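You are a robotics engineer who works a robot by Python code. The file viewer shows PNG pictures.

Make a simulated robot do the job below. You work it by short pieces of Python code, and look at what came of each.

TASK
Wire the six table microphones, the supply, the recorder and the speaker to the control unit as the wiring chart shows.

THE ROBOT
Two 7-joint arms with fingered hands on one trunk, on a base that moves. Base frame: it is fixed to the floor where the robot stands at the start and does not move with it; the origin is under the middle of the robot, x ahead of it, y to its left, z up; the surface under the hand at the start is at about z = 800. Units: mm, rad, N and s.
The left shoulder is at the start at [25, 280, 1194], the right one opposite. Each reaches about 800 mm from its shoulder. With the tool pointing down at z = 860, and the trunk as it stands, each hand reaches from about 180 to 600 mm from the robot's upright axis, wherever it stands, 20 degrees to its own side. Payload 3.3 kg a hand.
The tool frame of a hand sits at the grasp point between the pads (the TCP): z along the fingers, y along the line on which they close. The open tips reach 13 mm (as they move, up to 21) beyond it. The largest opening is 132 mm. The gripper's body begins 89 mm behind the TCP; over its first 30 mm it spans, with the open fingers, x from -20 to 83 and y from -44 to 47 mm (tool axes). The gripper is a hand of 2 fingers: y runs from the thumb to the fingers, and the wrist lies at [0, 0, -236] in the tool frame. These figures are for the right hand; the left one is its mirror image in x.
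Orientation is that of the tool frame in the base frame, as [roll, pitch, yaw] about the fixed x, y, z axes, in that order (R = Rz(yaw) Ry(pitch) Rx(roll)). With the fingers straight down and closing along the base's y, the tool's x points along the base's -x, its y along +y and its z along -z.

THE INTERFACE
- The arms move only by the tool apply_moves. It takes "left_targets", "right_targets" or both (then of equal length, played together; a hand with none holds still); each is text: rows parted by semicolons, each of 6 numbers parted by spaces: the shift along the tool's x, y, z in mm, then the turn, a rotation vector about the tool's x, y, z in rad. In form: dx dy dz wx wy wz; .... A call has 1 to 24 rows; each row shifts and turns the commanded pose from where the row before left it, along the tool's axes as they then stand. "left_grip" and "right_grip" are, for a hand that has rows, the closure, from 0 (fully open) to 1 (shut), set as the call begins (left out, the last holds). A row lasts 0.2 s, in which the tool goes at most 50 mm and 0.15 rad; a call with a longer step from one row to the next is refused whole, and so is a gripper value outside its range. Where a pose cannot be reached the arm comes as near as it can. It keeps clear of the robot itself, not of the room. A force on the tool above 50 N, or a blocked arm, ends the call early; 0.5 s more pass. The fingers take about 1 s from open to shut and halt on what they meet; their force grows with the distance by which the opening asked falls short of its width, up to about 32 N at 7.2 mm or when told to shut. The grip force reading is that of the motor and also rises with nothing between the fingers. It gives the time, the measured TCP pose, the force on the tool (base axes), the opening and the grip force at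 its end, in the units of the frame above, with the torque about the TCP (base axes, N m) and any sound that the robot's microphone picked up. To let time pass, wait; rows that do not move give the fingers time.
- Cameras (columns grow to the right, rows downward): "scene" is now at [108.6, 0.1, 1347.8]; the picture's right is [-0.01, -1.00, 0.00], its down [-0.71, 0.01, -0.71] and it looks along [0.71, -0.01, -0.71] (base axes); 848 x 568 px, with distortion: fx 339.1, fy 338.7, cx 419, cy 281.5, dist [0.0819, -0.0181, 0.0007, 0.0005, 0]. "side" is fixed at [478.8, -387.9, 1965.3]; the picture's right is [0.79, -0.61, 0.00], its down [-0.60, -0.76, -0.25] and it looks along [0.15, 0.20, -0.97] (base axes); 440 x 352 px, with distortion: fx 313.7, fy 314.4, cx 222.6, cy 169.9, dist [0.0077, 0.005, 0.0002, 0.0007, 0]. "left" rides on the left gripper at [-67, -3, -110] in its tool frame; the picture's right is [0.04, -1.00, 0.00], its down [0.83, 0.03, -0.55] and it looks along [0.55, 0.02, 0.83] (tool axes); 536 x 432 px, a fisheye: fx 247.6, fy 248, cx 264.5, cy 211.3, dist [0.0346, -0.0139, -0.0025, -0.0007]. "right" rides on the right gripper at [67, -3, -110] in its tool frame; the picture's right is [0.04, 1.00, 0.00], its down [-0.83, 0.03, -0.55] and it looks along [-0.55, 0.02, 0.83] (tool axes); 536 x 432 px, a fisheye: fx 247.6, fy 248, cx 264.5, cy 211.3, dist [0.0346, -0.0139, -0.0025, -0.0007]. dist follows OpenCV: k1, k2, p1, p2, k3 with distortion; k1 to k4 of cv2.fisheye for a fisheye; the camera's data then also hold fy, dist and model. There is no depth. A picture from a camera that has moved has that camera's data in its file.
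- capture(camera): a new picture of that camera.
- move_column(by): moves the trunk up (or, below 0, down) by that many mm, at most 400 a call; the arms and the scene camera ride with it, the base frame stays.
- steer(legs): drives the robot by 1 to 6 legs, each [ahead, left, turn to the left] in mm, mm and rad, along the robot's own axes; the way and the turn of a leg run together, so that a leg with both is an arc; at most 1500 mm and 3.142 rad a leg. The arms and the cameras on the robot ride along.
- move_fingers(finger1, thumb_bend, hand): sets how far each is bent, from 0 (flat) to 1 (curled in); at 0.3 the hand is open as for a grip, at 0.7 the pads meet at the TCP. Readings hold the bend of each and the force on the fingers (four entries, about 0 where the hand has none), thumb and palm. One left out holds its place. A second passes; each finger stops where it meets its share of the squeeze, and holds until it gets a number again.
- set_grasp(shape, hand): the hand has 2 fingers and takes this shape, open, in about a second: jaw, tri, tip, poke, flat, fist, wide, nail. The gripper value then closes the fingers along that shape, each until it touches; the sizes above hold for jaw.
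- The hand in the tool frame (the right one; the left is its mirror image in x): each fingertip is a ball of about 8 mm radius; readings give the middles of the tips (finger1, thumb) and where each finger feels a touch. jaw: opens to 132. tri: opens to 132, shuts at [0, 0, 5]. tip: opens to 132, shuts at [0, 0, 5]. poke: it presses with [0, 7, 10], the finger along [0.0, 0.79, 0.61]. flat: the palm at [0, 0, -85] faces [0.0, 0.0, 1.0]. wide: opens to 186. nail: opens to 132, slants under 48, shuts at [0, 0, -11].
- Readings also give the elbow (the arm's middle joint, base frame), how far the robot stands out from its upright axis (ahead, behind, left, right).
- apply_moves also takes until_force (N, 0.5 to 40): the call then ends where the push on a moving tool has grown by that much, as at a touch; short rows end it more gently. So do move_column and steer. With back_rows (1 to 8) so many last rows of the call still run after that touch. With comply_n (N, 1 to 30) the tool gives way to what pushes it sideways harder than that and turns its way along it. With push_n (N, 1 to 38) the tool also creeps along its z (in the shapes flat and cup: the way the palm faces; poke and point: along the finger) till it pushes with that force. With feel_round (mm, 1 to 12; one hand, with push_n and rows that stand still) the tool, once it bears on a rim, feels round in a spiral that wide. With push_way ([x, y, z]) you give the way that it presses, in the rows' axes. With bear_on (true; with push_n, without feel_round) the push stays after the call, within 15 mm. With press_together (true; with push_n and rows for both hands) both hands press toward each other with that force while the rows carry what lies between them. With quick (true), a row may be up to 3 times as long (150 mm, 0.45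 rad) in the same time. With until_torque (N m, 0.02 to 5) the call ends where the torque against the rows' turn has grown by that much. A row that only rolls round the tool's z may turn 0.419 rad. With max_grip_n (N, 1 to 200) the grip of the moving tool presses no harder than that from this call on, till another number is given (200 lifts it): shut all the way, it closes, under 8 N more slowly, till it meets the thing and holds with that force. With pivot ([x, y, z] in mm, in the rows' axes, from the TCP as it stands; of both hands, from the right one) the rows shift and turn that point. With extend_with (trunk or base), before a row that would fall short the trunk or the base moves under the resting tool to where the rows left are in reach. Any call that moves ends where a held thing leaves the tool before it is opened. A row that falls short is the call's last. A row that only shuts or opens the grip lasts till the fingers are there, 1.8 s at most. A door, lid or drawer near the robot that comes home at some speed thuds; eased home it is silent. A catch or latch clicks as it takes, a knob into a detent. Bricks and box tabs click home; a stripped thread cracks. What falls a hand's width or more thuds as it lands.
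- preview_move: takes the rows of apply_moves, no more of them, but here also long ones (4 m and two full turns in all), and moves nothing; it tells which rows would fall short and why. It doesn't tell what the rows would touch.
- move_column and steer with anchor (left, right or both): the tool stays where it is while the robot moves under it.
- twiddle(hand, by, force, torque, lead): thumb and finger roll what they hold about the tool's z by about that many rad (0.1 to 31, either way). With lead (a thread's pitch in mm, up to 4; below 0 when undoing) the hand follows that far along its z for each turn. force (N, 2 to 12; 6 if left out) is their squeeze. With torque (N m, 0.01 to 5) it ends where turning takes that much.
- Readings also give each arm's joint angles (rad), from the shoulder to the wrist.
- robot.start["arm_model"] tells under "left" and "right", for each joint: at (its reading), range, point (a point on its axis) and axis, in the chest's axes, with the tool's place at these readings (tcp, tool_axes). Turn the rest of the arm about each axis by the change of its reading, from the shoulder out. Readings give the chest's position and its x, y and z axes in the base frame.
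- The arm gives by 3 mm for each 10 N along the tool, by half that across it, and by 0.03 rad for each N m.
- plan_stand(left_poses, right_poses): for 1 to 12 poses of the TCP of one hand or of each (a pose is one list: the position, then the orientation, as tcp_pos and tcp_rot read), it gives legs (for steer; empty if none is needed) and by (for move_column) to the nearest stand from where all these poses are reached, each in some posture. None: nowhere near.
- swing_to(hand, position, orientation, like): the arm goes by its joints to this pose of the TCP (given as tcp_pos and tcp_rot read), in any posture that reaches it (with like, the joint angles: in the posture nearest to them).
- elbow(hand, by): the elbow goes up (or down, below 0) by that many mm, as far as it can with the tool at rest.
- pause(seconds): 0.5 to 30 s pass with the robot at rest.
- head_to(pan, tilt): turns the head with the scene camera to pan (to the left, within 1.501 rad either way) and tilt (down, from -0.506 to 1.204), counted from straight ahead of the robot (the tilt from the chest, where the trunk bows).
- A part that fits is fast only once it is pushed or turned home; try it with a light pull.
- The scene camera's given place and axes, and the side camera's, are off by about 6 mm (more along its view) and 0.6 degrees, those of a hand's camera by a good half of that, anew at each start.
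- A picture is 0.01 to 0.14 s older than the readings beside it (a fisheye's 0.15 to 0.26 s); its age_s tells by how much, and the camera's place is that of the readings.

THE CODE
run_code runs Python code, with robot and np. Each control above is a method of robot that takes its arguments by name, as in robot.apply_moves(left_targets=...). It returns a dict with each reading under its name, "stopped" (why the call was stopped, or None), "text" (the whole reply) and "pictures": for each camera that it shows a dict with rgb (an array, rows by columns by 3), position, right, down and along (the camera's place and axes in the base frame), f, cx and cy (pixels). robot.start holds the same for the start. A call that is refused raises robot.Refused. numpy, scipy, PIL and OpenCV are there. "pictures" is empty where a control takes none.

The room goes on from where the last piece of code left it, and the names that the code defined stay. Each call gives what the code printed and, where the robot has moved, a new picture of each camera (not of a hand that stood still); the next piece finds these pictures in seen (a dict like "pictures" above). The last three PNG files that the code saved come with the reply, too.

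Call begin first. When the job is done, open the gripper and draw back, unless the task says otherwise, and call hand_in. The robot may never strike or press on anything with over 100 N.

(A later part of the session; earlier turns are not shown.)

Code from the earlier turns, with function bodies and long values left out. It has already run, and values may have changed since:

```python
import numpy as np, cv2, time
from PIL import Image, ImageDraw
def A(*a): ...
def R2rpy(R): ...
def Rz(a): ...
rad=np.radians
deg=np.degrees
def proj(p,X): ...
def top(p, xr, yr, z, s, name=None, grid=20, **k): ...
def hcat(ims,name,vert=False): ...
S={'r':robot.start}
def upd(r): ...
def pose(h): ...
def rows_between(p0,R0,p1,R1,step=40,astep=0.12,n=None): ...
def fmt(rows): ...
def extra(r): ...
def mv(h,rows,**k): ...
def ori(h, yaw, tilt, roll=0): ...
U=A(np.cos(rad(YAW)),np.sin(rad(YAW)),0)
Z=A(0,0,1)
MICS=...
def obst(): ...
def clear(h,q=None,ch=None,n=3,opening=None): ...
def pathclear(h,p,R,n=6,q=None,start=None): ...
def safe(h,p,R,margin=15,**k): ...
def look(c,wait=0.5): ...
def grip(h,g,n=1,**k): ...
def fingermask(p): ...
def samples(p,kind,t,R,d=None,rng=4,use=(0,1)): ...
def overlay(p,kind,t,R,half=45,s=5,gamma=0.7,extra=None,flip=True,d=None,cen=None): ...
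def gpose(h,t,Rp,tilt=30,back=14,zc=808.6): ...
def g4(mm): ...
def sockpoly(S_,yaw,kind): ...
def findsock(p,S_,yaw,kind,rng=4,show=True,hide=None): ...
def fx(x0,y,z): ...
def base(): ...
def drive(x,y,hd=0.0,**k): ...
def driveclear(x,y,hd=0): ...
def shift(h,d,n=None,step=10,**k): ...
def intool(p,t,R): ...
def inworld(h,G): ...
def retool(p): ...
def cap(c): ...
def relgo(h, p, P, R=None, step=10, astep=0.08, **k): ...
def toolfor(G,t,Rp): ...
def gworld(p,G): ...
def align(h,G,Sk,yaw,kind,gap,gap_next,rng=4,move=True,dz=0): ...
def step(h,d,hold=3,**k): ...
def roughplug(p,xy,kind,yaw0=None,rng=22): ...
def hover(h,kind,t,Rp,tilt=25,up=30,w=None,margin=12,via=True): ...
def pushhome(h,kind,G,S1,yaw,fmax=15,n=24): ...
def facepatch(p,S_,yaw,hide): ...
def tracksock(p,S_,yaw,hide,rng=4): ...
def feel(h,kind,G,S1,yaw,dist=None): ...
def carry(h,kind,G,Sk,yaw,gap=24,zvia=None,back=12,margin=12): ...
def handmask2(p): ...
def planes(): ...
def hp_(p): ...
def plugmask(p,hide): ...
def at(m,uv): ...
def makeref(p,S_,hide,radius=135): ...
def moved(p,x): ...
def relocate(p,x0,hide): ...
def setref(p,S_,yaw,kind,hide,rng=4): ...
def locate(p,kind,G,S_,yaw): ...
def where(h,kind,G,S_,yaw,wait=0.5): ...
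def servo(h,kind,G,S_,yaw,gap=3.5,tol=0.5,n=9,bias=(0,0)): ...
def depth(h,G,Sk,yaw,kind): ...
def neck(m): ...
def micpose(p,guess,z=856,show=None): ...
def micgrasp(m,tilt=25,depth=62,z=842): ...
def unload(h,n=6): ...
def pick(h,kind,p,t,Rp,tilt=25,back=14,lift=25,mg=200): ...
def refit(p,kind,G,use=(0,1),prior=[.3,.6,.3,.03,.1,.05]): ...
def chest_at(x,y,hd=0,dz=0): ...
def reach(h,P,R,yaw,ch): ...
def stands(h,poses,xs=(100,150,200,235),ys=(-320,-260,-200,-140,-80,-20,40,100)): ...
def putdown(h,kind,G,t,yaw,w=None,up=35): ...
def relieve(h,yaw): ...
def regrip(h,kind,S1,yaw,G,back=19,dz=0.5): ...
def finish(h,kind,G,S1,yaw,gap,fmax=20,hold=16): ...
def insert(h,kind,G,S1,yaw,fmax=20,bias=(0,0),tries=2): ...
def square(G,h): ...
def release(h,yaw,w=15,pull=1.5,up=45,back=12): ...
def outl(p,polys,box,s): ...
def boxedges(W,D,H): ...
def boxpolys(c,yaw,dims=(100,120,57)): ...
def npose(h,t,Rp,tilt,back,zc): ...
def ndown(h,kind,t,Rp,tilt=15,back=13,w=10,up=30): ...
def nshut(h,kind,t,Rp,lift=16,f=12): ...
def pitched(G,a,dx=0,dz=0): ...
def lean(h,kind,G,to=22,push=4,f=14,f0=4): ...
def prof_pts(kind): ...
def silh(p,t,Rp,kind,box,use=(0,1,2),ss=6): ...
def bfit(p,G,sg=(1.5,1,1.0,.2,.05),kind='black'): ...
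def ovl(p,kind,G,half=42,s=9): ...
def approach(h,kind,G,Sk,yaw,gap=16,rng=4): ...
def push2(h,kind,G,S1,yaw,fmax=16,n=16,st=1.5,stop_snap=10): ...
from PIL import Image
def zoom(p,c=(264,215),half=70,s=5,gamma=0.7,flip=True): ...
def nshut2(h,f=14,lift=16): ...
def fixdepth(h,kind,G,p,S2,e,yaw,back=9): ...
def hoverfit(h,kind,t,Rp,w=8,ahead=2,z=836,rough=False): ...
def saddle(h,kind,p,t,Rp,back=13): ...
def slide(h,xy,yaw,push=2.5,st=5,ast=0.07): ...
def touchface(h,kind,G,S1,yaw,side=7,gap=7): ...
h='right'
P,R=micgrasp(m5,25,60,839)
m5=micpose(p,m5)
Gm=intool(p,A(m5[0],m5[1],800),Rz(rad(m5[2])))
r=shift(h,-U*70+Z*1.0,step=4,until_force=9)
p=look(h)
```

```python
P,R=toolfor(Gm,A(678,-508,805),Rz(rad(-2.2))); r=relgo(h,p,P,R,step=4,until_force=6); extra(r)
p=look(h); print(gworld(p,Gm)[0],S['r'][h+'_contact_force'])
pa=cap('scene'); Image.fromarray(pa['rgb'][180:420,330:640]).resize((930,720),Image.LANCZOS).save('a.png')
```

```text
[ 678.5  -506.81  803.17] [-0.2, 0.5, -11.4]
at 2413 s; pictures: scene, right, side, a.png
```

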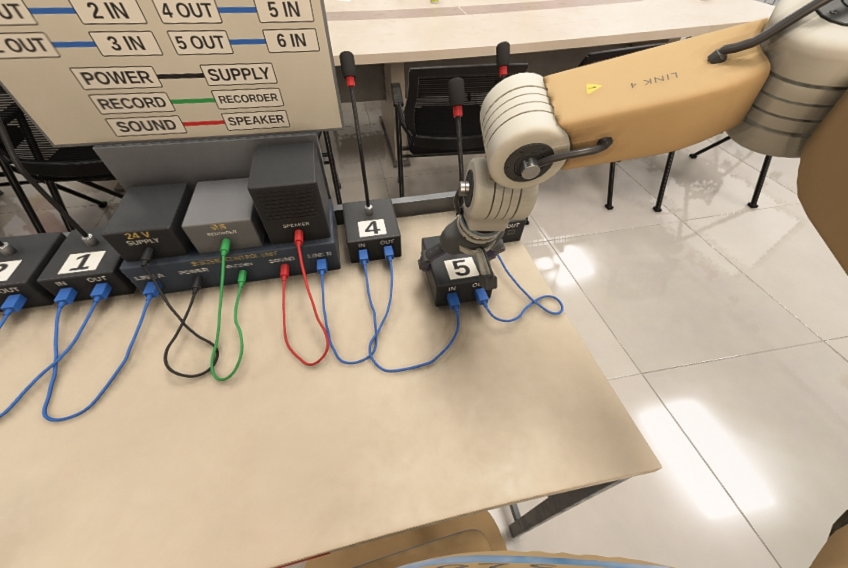

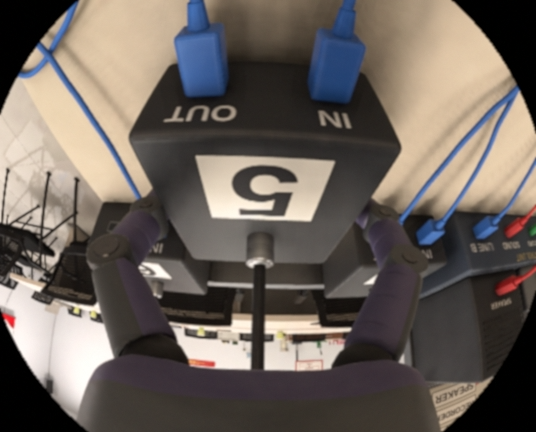

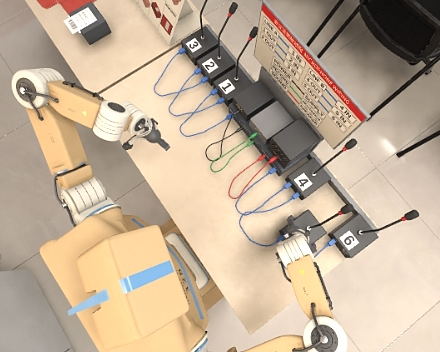

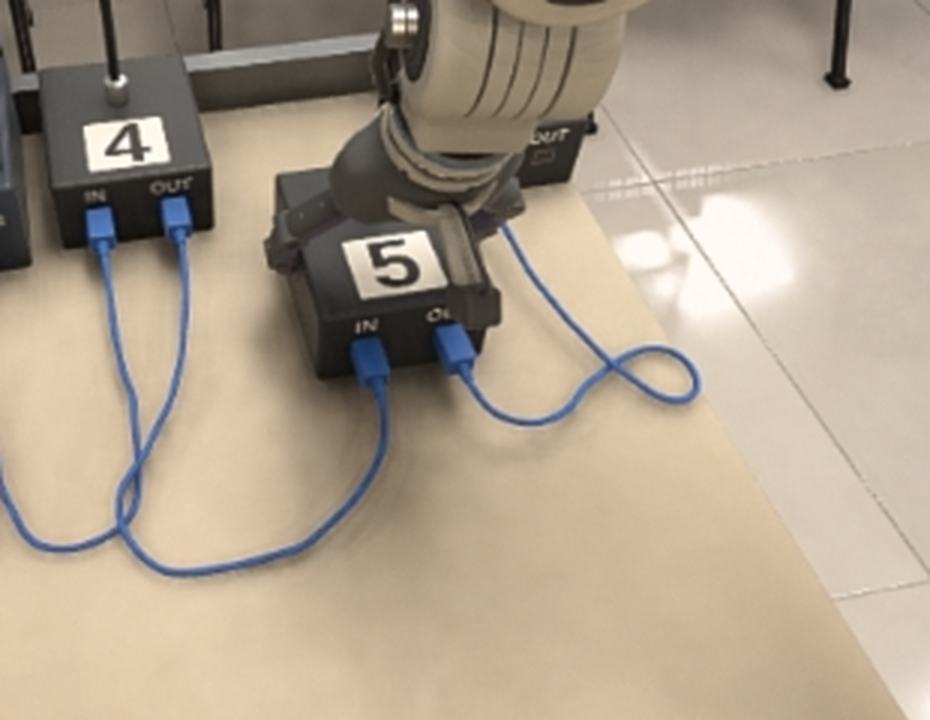

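```python
r=shift(h,-Z*9,step=1.5,until_force=7); print(bool(r['stopped']),r[h+'_contact_force'])
unload(h)
r=grip(h,g4(112),n=4); p=look(h); MICS[5]=micpose(p,(678,-507,-2.2))
P,R=pose(h); r=shift(h,-R[:,2]*45,step=8,until_force=4); extra(r); r=shift(h,A(-25,0,45),step=12,until_force=4); extra(r)
p=look(h); MICS[5]=micpose(p,MICS[5]); print(r[h+'_tcp_pos'],clear(h))
```

```text
True [2.2, -0.7, -7.9]
 F [ 1.9 -0.6 -7.2] F [-0.2 -3.  -2.8] F [-1.1 -2.3 -2.9] F [-0.1 -1.4  0.8]
 mic front (677.3 -506.8) yaw -2.2 label 47.8 x 52.5
 mic front (676.9 -508.1) yaw -2.8 label 51.6 x 46.9
[688.0, -509.9, 931.1] [(82, 'f1', 'neck5'), (196, 'f1', 'speaker'), (200, 'f2', 'neck6')]
at 2426 s; pictures: scene, right, side
```

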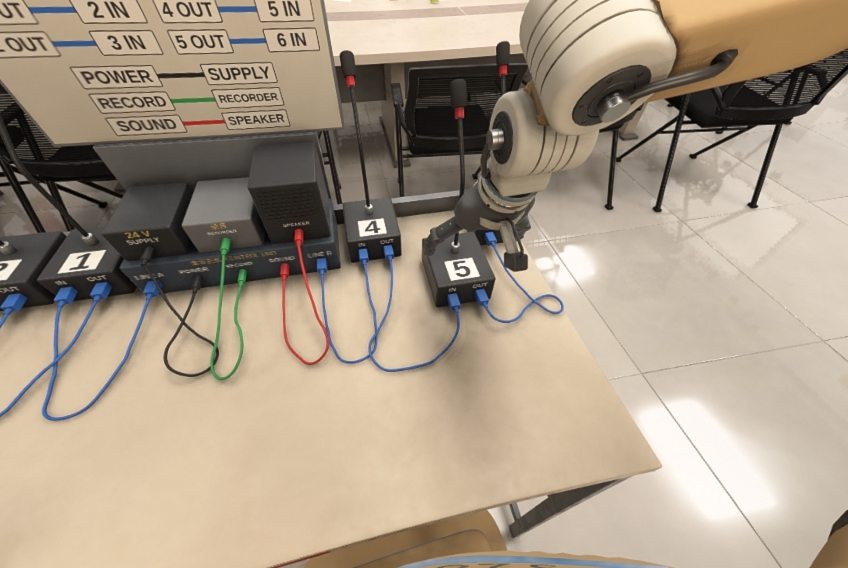

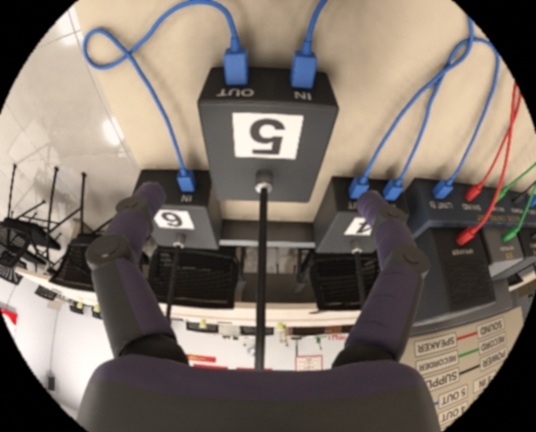

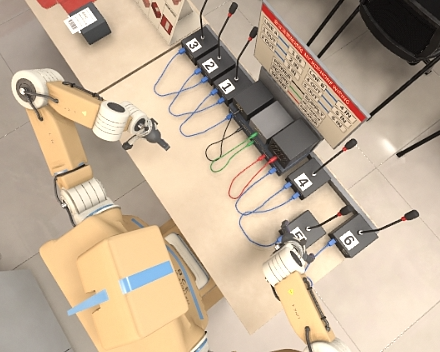

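```python
P,R=micgrasp(MICS[6],25,60,840)
r=safe(h,A(660,-645,935),R,quiet=True,fix=0,until_force=5); extra(r)
r=safe(h,P+A(-45,-3,62),R,quiet=True,fix=0,until_force=5,step=20); extra(r)
p=look(h); print(r[h+'_opening'],r[h+'_joint angles'],clear(h))
m6=micpose(p,MICS[6]); MICS[6]=m6
Pg,Rg=micgrasp(m6,25,60,839); print(pathclear(h,Pg,Rg))
```

```text
113.6 [2.019, 0.501, -2.093, 1.279, -1.052, 0.105, 0.857] [(70, 'palm', 'neck5'), (77, 'f1', 'neck6'), (191, 'f1', 'neck4')]
 mic front (809.7 -626.3) yaw -3.3 label 51.9 x 46.9
((36, 'hand', 'neck6', np.float64(1.0)), array([ 1.81,  0.31, -2.18,  0.85, -0.9 ,  0.21,  0.75]), np.float64(0.0005109739072717558))
at 2440 s; pictures: scene, right, side
```

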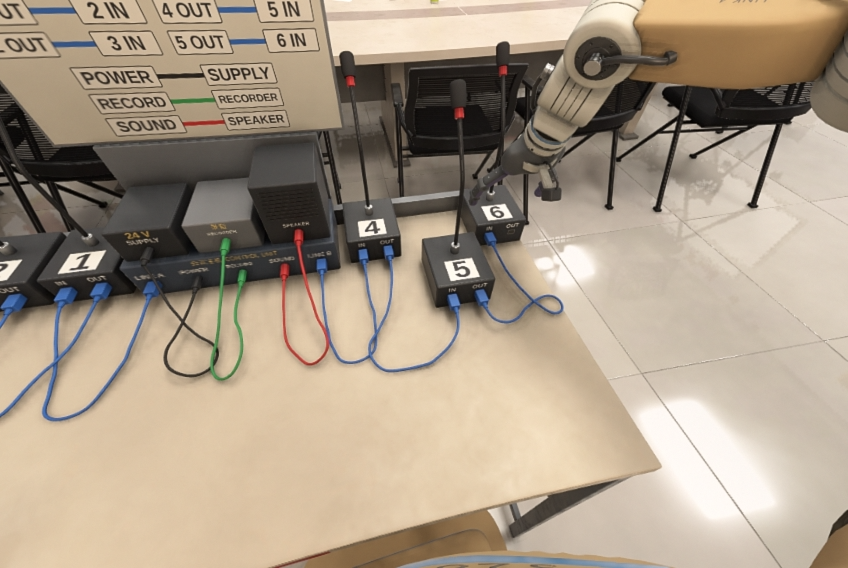

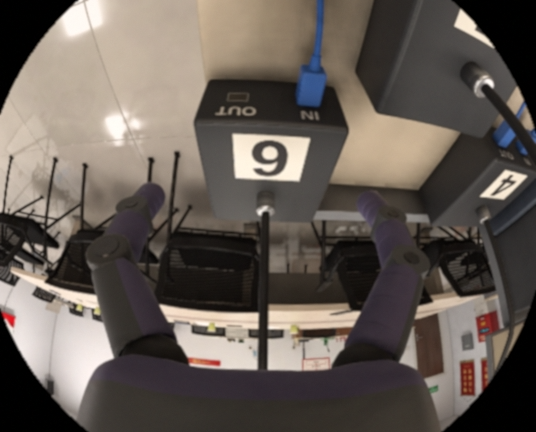

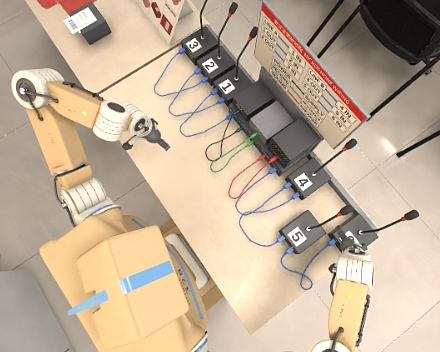

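```python
r=relgo(h,p,Pg-Rg[:,2]*34,Rg,step=8,until_force=4); extra(r); p=look(h); m6=micpose(p,m6)
Pg,Rg=micgrasp(m6,25,59.5,839)
r=relgo(h,p,Pg,Rg,step=4,until_force=3); extra(r); p=look(h); m6=micpose(p,m6)
e=Rz(rad(m6[2])).T@(p['tcp']+5*p['R'][:,2]-A(m6[0],m6[1],800)); print('tips in mic',e,bool(r['stopped']))
if abs(e[1])>1.5 or abs(e[0]-59.5)>2: r=shift(h,Rz(rad(m6[2]))@A(59.5-e[0],-e[1],0),step=2)
r=grip(h,1.0,n=5,max_grip_n=200); print(r[h+'_opening'],r[h+'_gripper_force'],r[h+'_contact_force'],r.get(h+'_touch'))
p=look(h); m6=micpose(p,m6); Gm=intool(p,A(m6[0],m6[1],800),Rz(rad(m6[2]))); print(Rz(rad(m6[2])).T@(p['tcp']+5*p['R'][:,2]-A(m6[0],m6[1],800)))
r=shift(h,Z*9-U*3,step=2); p=look(h); print(S['r'][h+'_contact_force'],gworld(p,Gm)[0],S['r'][h+'_opening'])
```

```text
mic front (809.4 -627.1) yaw -3.3 label 47.2 x 52.2
 mic front (812.9 -626.1) yaw -3.3 label 49.5 x 54.0
tips in mic [56.68 -0.96 40.  ] False
93.8 31.5 [0.1, -3.6, -0.9] [[0.0, 51.6, 4.7], [-0.1, -50.9, 3.4]]
 mic front (812.3 -626.4) yaw -3.3 label 48.8 x 53.2
[61.67 -0.11 38.7 ]
[0.0, 0.6, -10.6] [ 807.44 -626.68  805.7 ] 93.8
at 2450 s; pictures: scene, right, side
```

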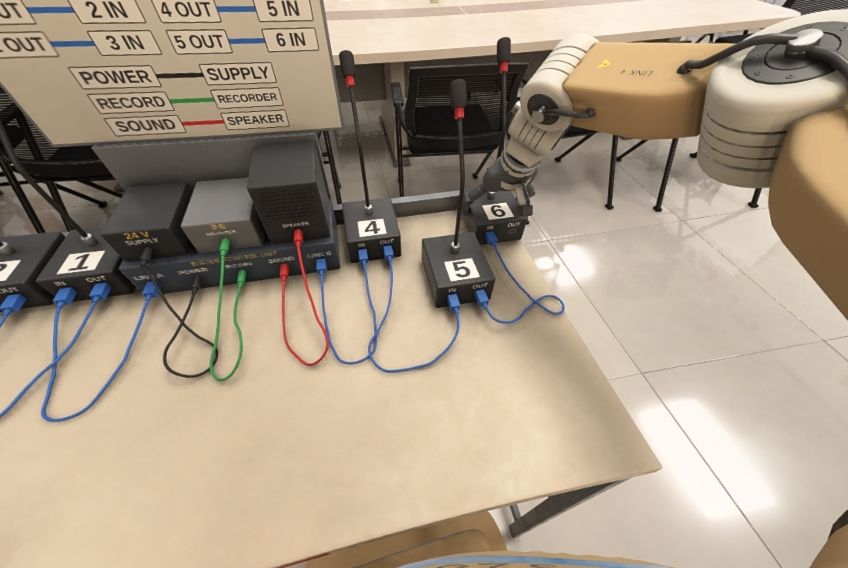

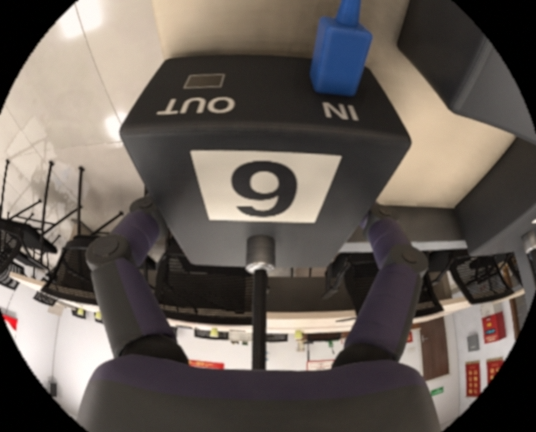

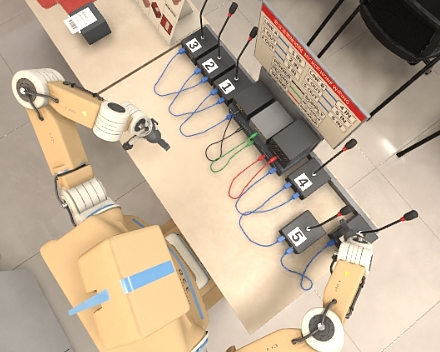

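```python
def carrymic(xy,z,yaw,st=6,f=6):
    p=look(h); P,R=toolfor(Gm,A(xy[0],xy[1],z),Rz(rad(yaw)))
    rows=rows_between(p['tcp'],p['R'],P,R,st,0.03)
    tx=robot.preview_move(**{h+'_targets':fmt(rows_between(p['tcp'],p['R'],P,R,25,0.1))})['text']
    if not tx.startswith('every row'): print(tx); raise RuntimeError('reach')
    for i in range(0,len(rows),24):
        r=mv(h,rows[i:i+24],until_force=f); extra(r)
        if r['stopped']: break
    p=look(h); t,Rm=gworld(p,Gm); print(' mic at',t,deg(R2rpy(Rm)),S['r'][h+'_contact_force'],S['r'][h+'_opening'],S['r'][h+'_joint angles']); return p
p0=look(h)
p=carrymic((803,-630),836,-2.5)
p=carrymic((690,-628),834,-2.5)
hcat([zoom(p0,c=(264,150),half=150,s=1.5,flip=False),zoom(p,c=(264,150),half=150,s=1.5,flip=False)],None).save('a.png')
```

```text
mic at [ 802.4  -629.89  839.79] [ 0.24  0.03 -2.36] [-0.7, 0.2, -10.0] 93.8 [1.927, 0.377, -2.15, 0.995, -0.967, 0.204, 0.761]
 mic at [ 690.11 -628.99  832.24] [ 0.2  -0.03 -2.39] [0.1, 0.1, -11.2] 93.8 [2.03, 0.695, -2.079, 1.749, -1.061, -0.122, 1.072]
at 2460 s; pictures: scene, right, side, a.png
```

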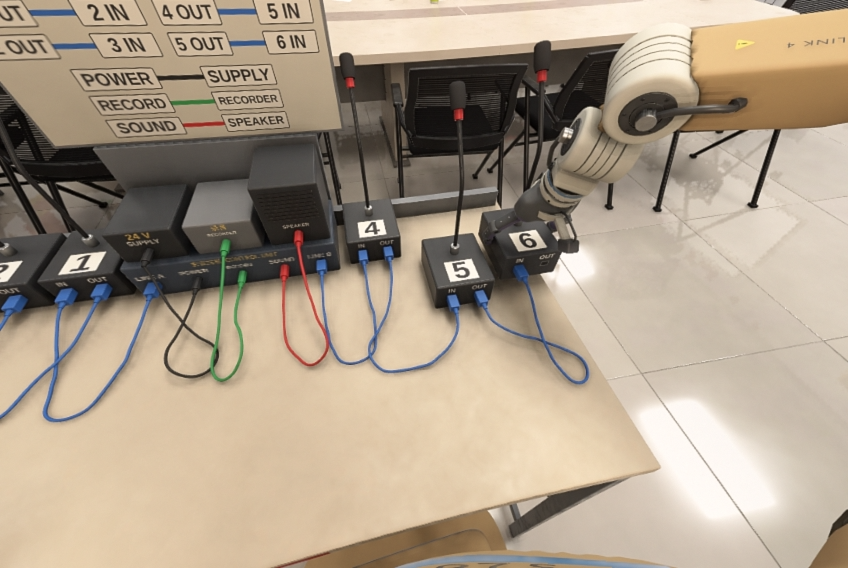

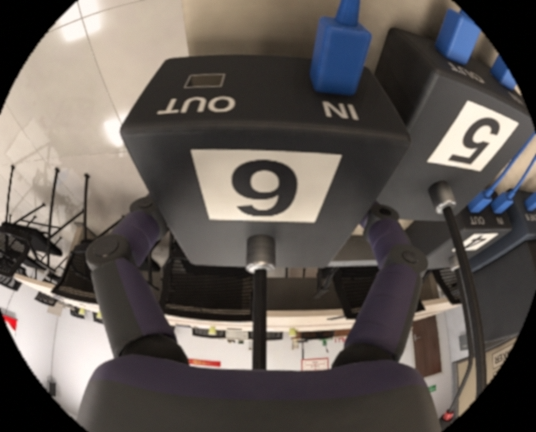

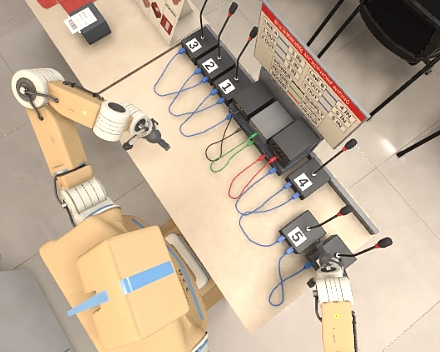

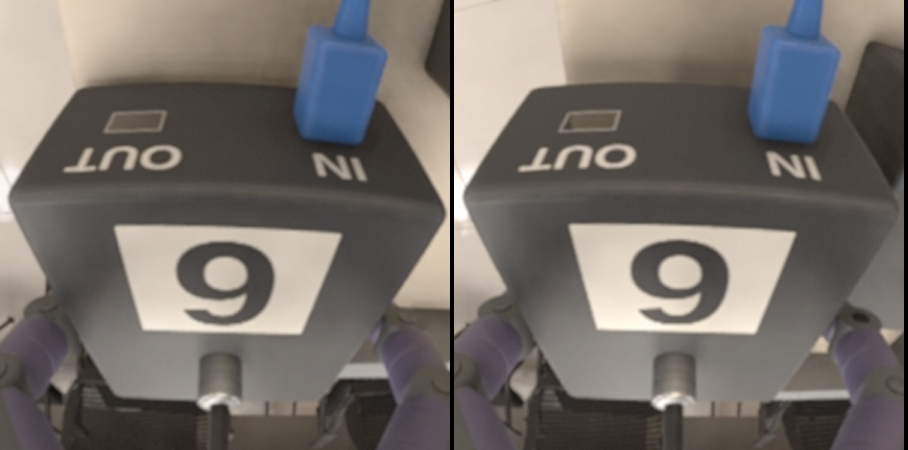

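```python
p=carrymic((600,-625),834,-2.5)
pa=cap('scene'); i0=Image.fromarray(pa['rgb'][220:520,330:700]).resize((555,450),Image.LANCZOS)
p=carrymic((545,-620),832,-2.5)
pa=cap('scene'); i1=Image.fromarray(pa['rgb'][220:520,330:700]).resize((555,450),Image.LANCZOS)
hcat([i0,i1],None).save('a.png')
```

```text
mic at [ 598.38 -621.29  834.79] [-0.27  0.12 -2.48] [0.1, 0.0, -11.1] 93.8 [2.112, 0.815, -2.066, 2.203, -1.19, -0.241, 1.372]
 mic at [ 545.59 -619.7   833.27] [ 0.35 -0.06 -2.51] [0.3, -0.3, -10.8] 93.8 [2.152, 0.859, -2.073, 2.457, -1.251, -0.295, 1.58]
at 2469 s; pictures: scene, right, side, a.png
```

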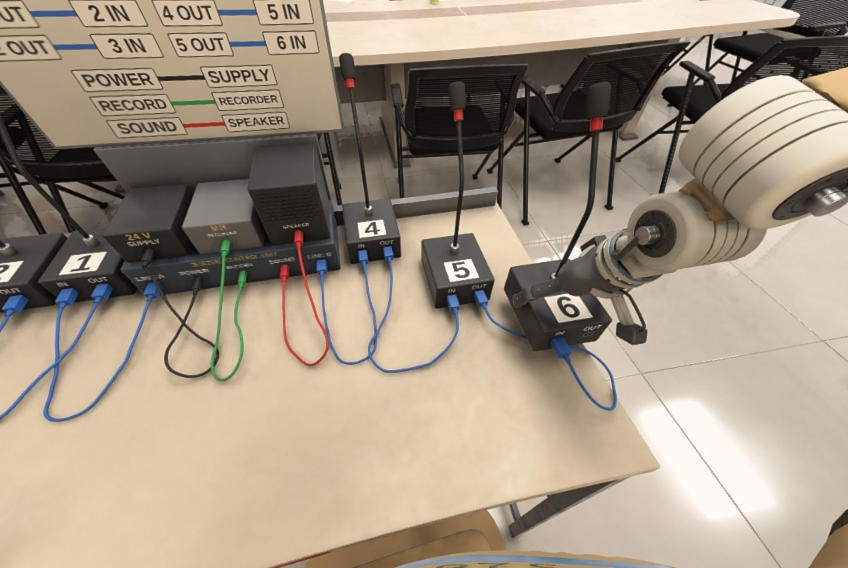

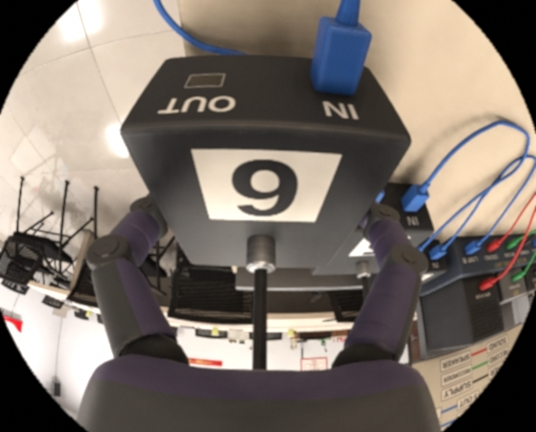

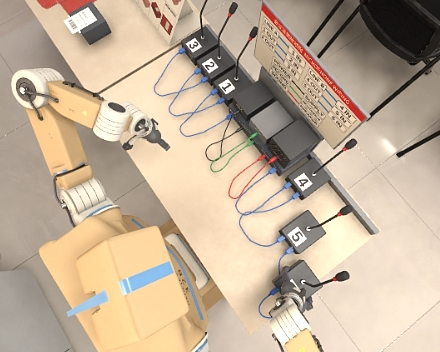

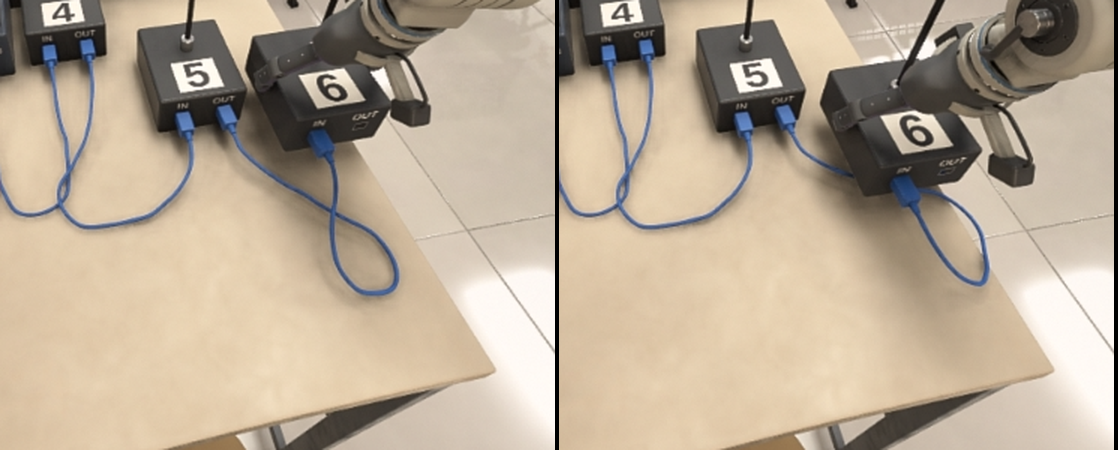

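```python
r=drive(110,-316,base()[2],anchor='right'); print(r[h+'_tcp_pos'],r[h+'_contact_force'],r[h+'_opening'],r[h+'_joint angles'])
upd(robot.head_to(pan=-0.25,tilt=0.8)); robot.pause(seconds=0.5); pa=cap('scene')
top(pa,(360,760),(-700,-240),803,2,None,20).save('a.png')
```

```text
base [106.4, -318.8, 0.004] None
[603.8, -620.4, 875.2] [0.5, -0.5, -10.5] 93.8 [2.047, 0.726, -2.068, 1.868, -1.094, -0.161, 1.15]
at 2474 s; pictures: scene, left, side, a.png
```

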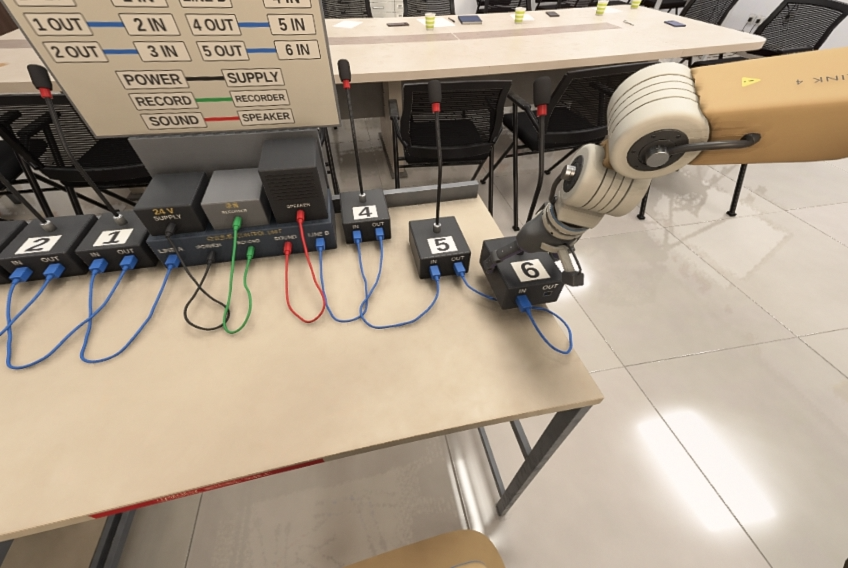

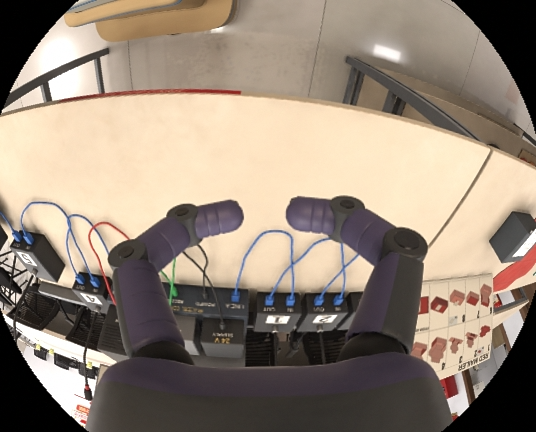

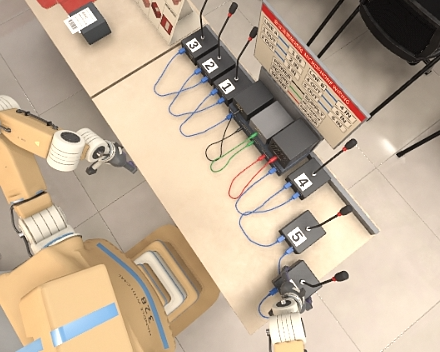

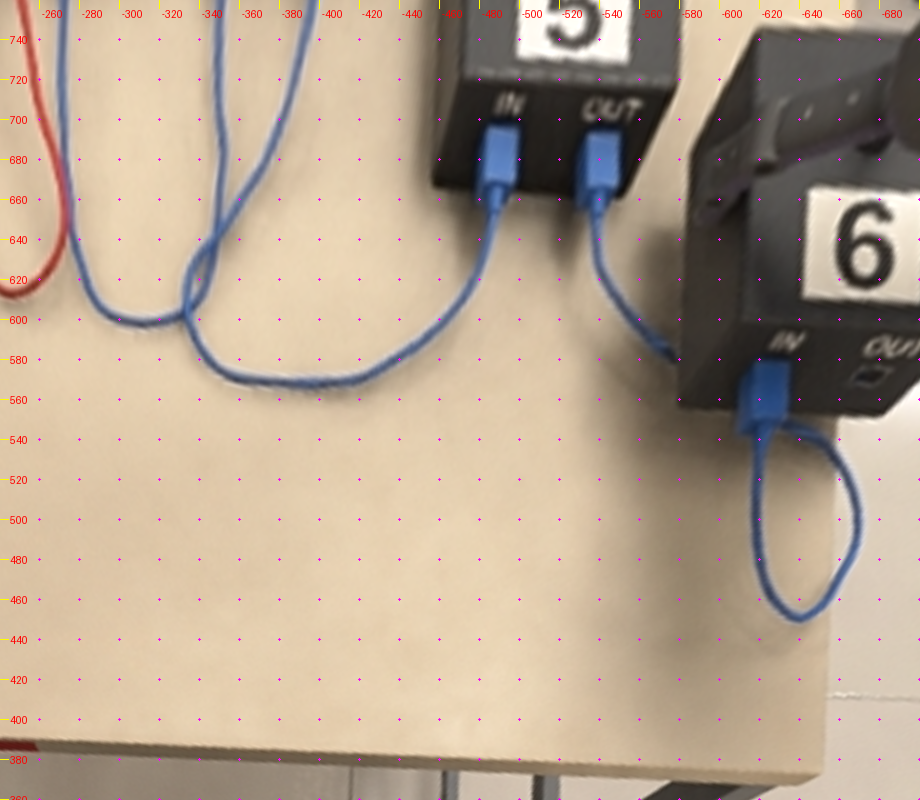

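```python
p=carrymic((480,-595),836,-3)
p=carrymic((445,-500),832,-4)
pa=cap('scene'); i0=Image.fromarray(pa['rgb'][200:470,300:680]).resize((570,405),Image.LANCZOS)
p=carrymic((440,-425),820,-5)
pa=cap('scene'); i1=Image.fromarray(pa['rgb'][200:470,300:680]).resize((570,405),Image.LANCZOS)
hcat([i0,i1],None).save('a.png')
```

```text
mic at [ 480.92 -594.56  836.49] [ 0.06  0.01 -2.74] [0.0, 0.3, -10.8] 93.8 [2.091, 0.737, -2.028, 2.185, -1.21, -0.234, 1.449]
 mic at [ 444.29 -498.83  831.08] [-0.06  0.02 -4.36] [-0.6, -0.5, -10.4] 93.8 [2.108, 0.33, -2.018, 2.26, -1.23, -0.223, 1.953]
 mic at [ 440.57 -425.18  820.33] [-0.13  0.08 -4.76] [0.9, -0.9, -11.3] 93.8 [2.059, 0.061, -1.965, 2.098, -1.258, -0.18, 2.084]
at 2489 s; pictures: scene, right, side, a.png
```

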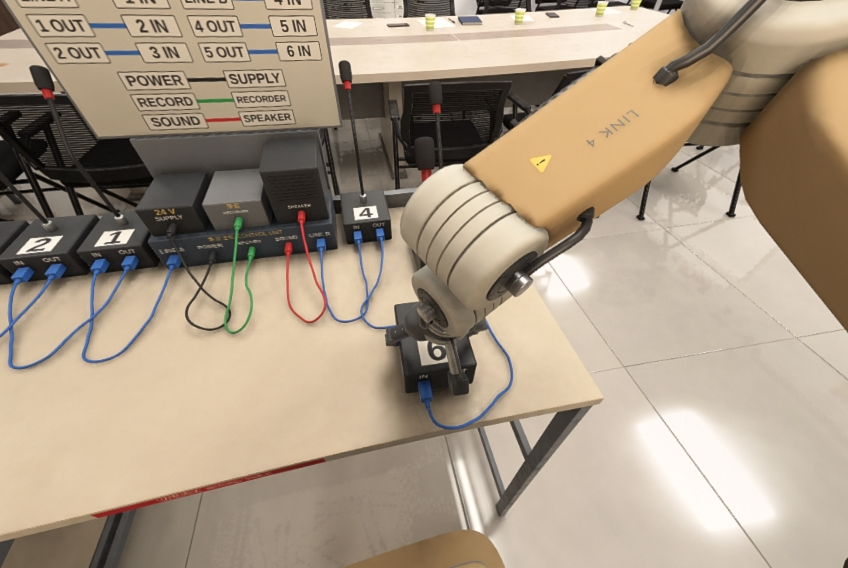

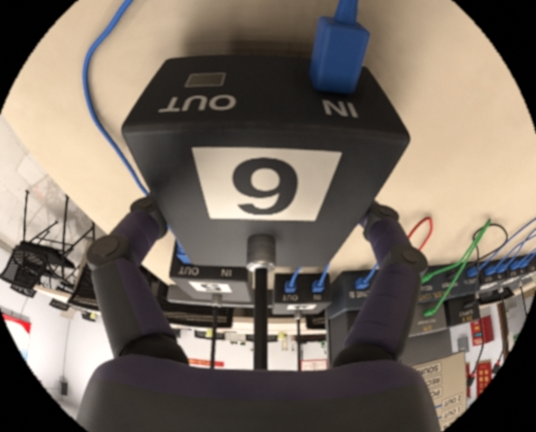

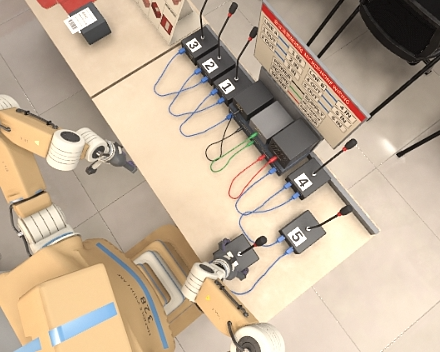

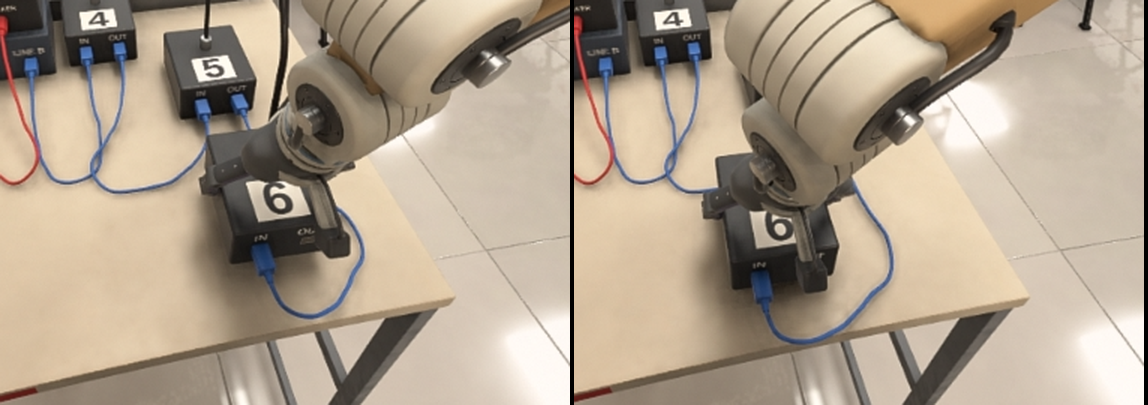

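```python
r=shift(h,-Z*12,step=3,until_force=4); r=shift(h,-Z*13,step=1.5,until_force=3.5); p=look(h); t,Rm=gworld(p,Gm); print(t,deg(R2rpy(Rm)),S['r'][h+'_contact_force'],bool(r['stopped']))
P,R=toolfor(Gm,A(472,-422,t[2]),Rz(rad(-10))); r=relgo(h,p,P,R,step=2.5,astep=0.015,until_force=9); extra(r)
p=look(h); t,Rm=gworld(p,Gm); print(t,deg(R2rpy(Rm)),S['r'][h+'_contact_force'])
```

```text
[ 439.38 -424.6   801.45] [-0.1   0.18 -4.75] [0.3, -0.5, -9.0] True
[ 471.41 -421.62  802.99] [  0.36  -0.32 -10.32] [-0.4, 0.2, -11.3]
at 2496 s; pictures: scene, right, side
```

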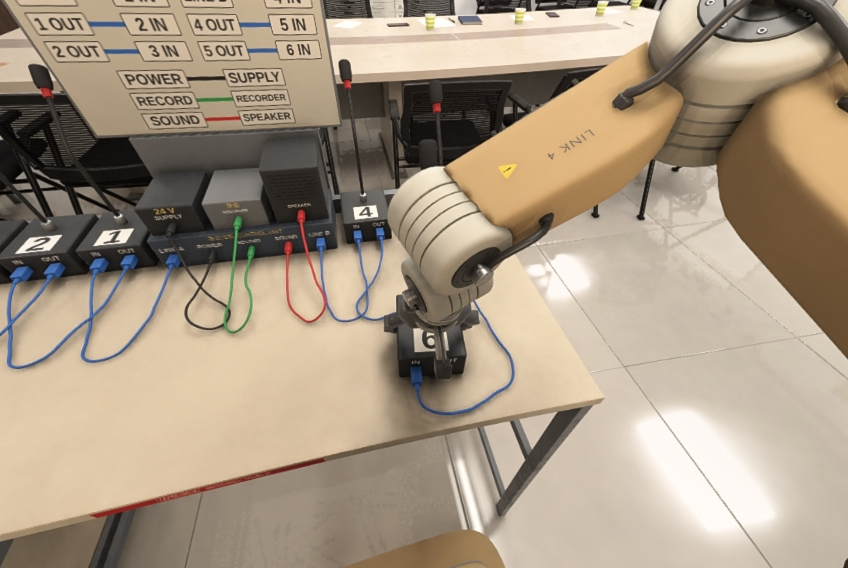

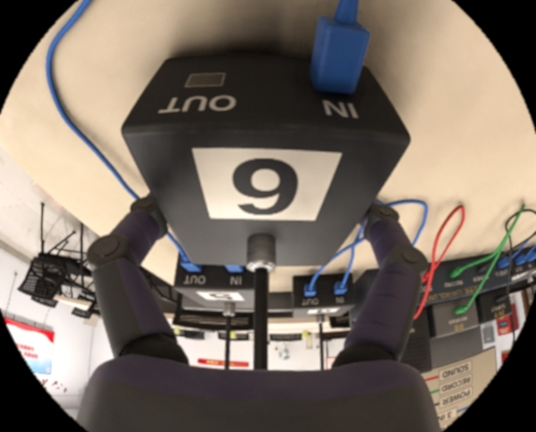

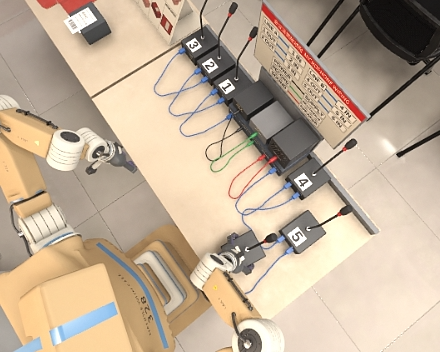

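```python
r=shift(h,-Z*8,step=1.5,until_force=7); print(bool(r['stopped']),r[h+'_contact_force'])
unload(h); p=look(h); t,Rm=gworld(p,Gm); print(t,deg(R2rpy(Rm)))
r=grip(h,g4(120),n=4); p=look(h); MICS[6]=micpose(p,(t[0],t[1],-10))
P,R=pose(h); r=shift(h,-R[:,2]*45,step=8,until_force=4); extra(r); r=shift(h,A(-15,0,50),step=12,until_force=4); extra(r)
p=look(h); MICS[6]=micpose(p,MICS[6]); print(r[h+'_tcp_pos'],clear(h),r[h+'_joint angles'])
```

```text
True [-0.5, -0.6, -8.9]
 F [-0.7  0.4 -9. ] F [ 2.5  0.  -1.9] F [ 3.4  1.  -0.4] F [ 2.9 -0.3 -0.2]
[ 472.44 -421.66  800.11] [  0.44  -0.22 -10.23]
 mic front (471.3 -421.5) yaw -10.0 label 48.0 x 52.8
 mic front (467.8 -420.2) yaw -10.6 label 51.2 x 46.6
[495.8, -430.6, 929.4] [(68, 'f1', 'neck6'), (261, 'f2', 'neck5'), (309, 'wrist', 'other wrist')] [2.3, 0.059, -1.927, 2.1, -1.223, 0.073, 2.166]
at 2510 s; pictures: scene, right, side
```

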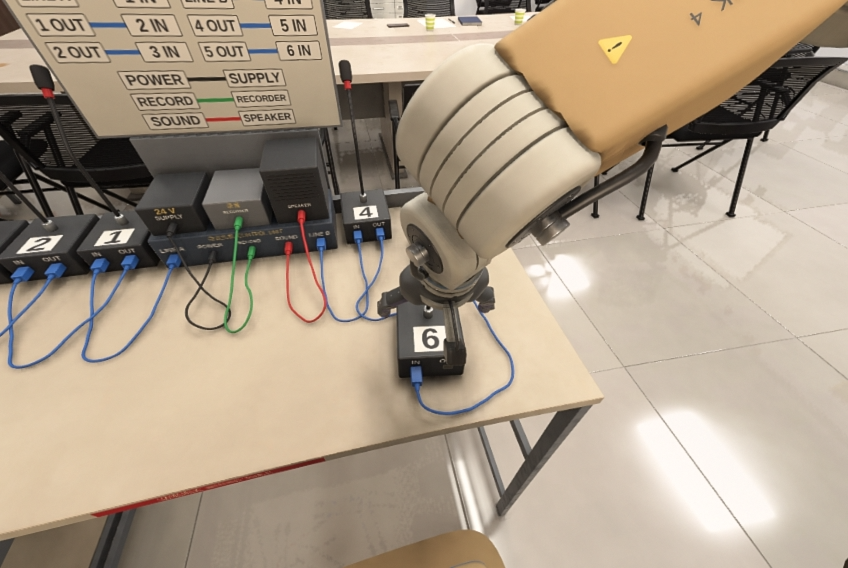

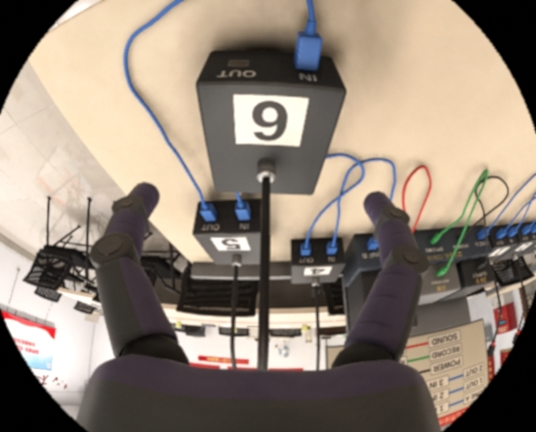

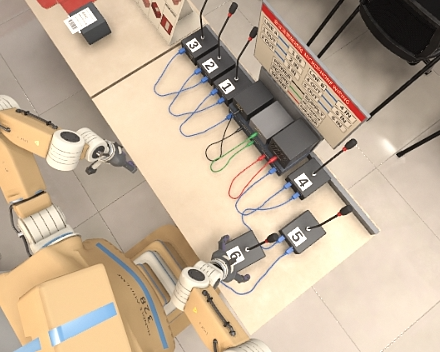

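```python
r=safe(h,A(470,-640,950),ori(h,0,15),quiet=True,fix=0,step=20,until_force=4,grip=g4(60)); extra(r)
r=safe(h,A(625,-620,880),ori(h,85,15),quiet=True,fix=0,step=20,until_force=4,margin=25); extra(r)
p=look(h); print(clear(h),r[h+'_joint angles'])
Image.fromarray(p['rgb'][::-1,::-1]).resize((1072,864),Image.LANCZOS).crop((130,130,950,760)).save('a.png')
```

```text
[(134, 'f2', 'neck5'), (162, 'wrist', 'neck6'), (328, 'f2', 'neck4')] [2.011, 0.468, -2.285, 1.063, -1.054, 0.754, -0.794]
at 2527 s; pictures: scene, right, side, a.png
```

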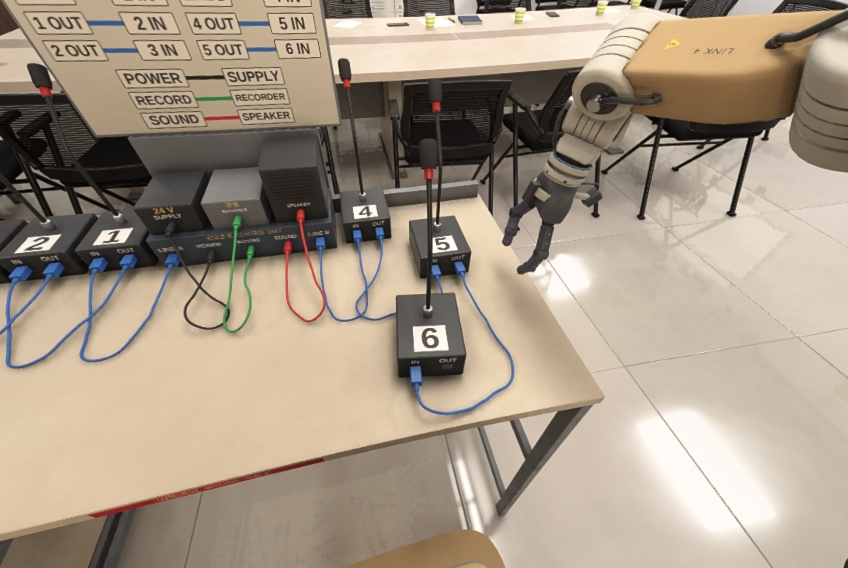

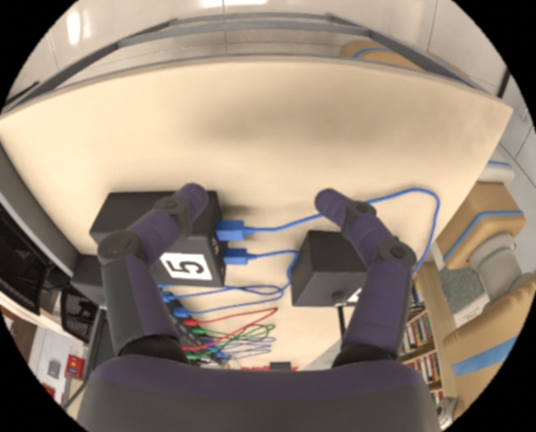

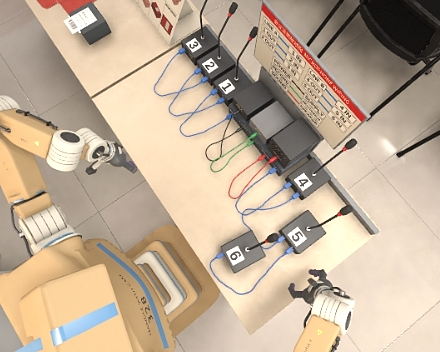

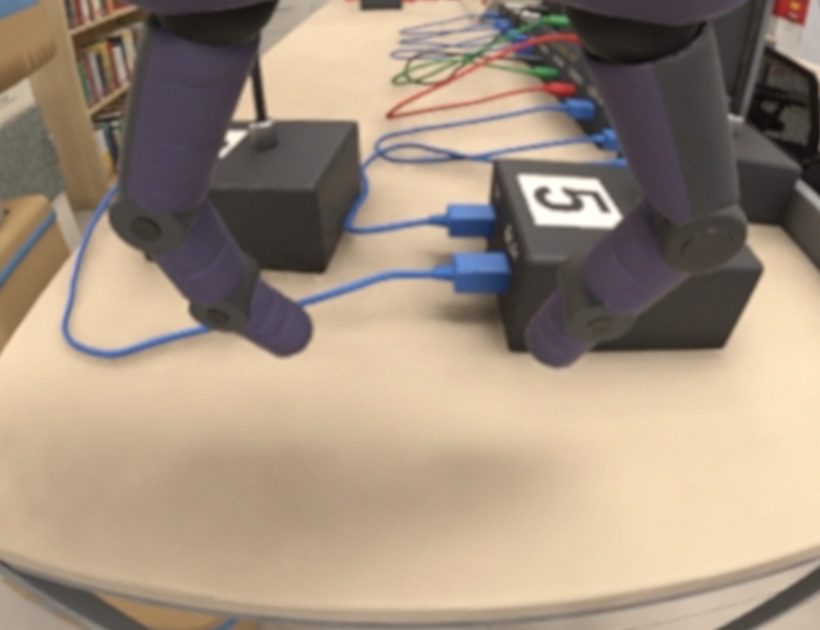

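```python
def patch(p,X,half=28,s=6,gamma=0.6,label=None):
    c=proj(p,np.array([X],float))[0]; x0,y0=int(c[0])-half,int(c[1])-half
    a=cv2.getRectSubPix(p['rgb'],(2*half,2*half),(float(c[0]),float(c[1]))); a=(255*(a/255.)**gamma).astype(np.uint8)
    im=Image.fromarray(cv2.resize(a,None,fx=s,fy=s,interpolation=cv2.INTER_CUBIC)[::-1,::-1].copy())
    if label: ImageDraw.Draw(im).text((4,4),label,fill=(255,255,0))
    return im
def micsock(m,side): x,y,a=MICS[m]; return A(x,y,829.8)+Rz(rad(a))[:,1]*(24 if side=='IN' else -24)
r=safe(h,A(660,-605,880),ori(h,88,10),quiet=True,fix=0,step=15,until_force=4,margin=25,grip=g4(110)); extra(r)
p=look(h); print(p['position']); ims=[patch(p,micsock(5,'OUT')-U*8,label='5 OUT'),patch(p,micsock(5,'IN')-U*8,label='5 IN')]
r=safe(h,A(560,-620,900),ori(h,82,10),quiet=True,fix=0,step=20,until_force=4,margin=25); extra(r)
r=safe(h,A(440,-530,895),ori(h,80,10),quiet=True,fix=0,step=20,until_force=4,margin=25); extra(r)
p=look(h); print(p['position']); ims.append(patch(p,micsock(6,'IN')-U*8,label='6 IN'))
hcat(ims,None).save('a.png')
```

```text
[ 658.42 -694.08  977.55]
[ 427.1  -614.86  992.24]
at 2542 s; pictures: scene, right, side, a.png
```

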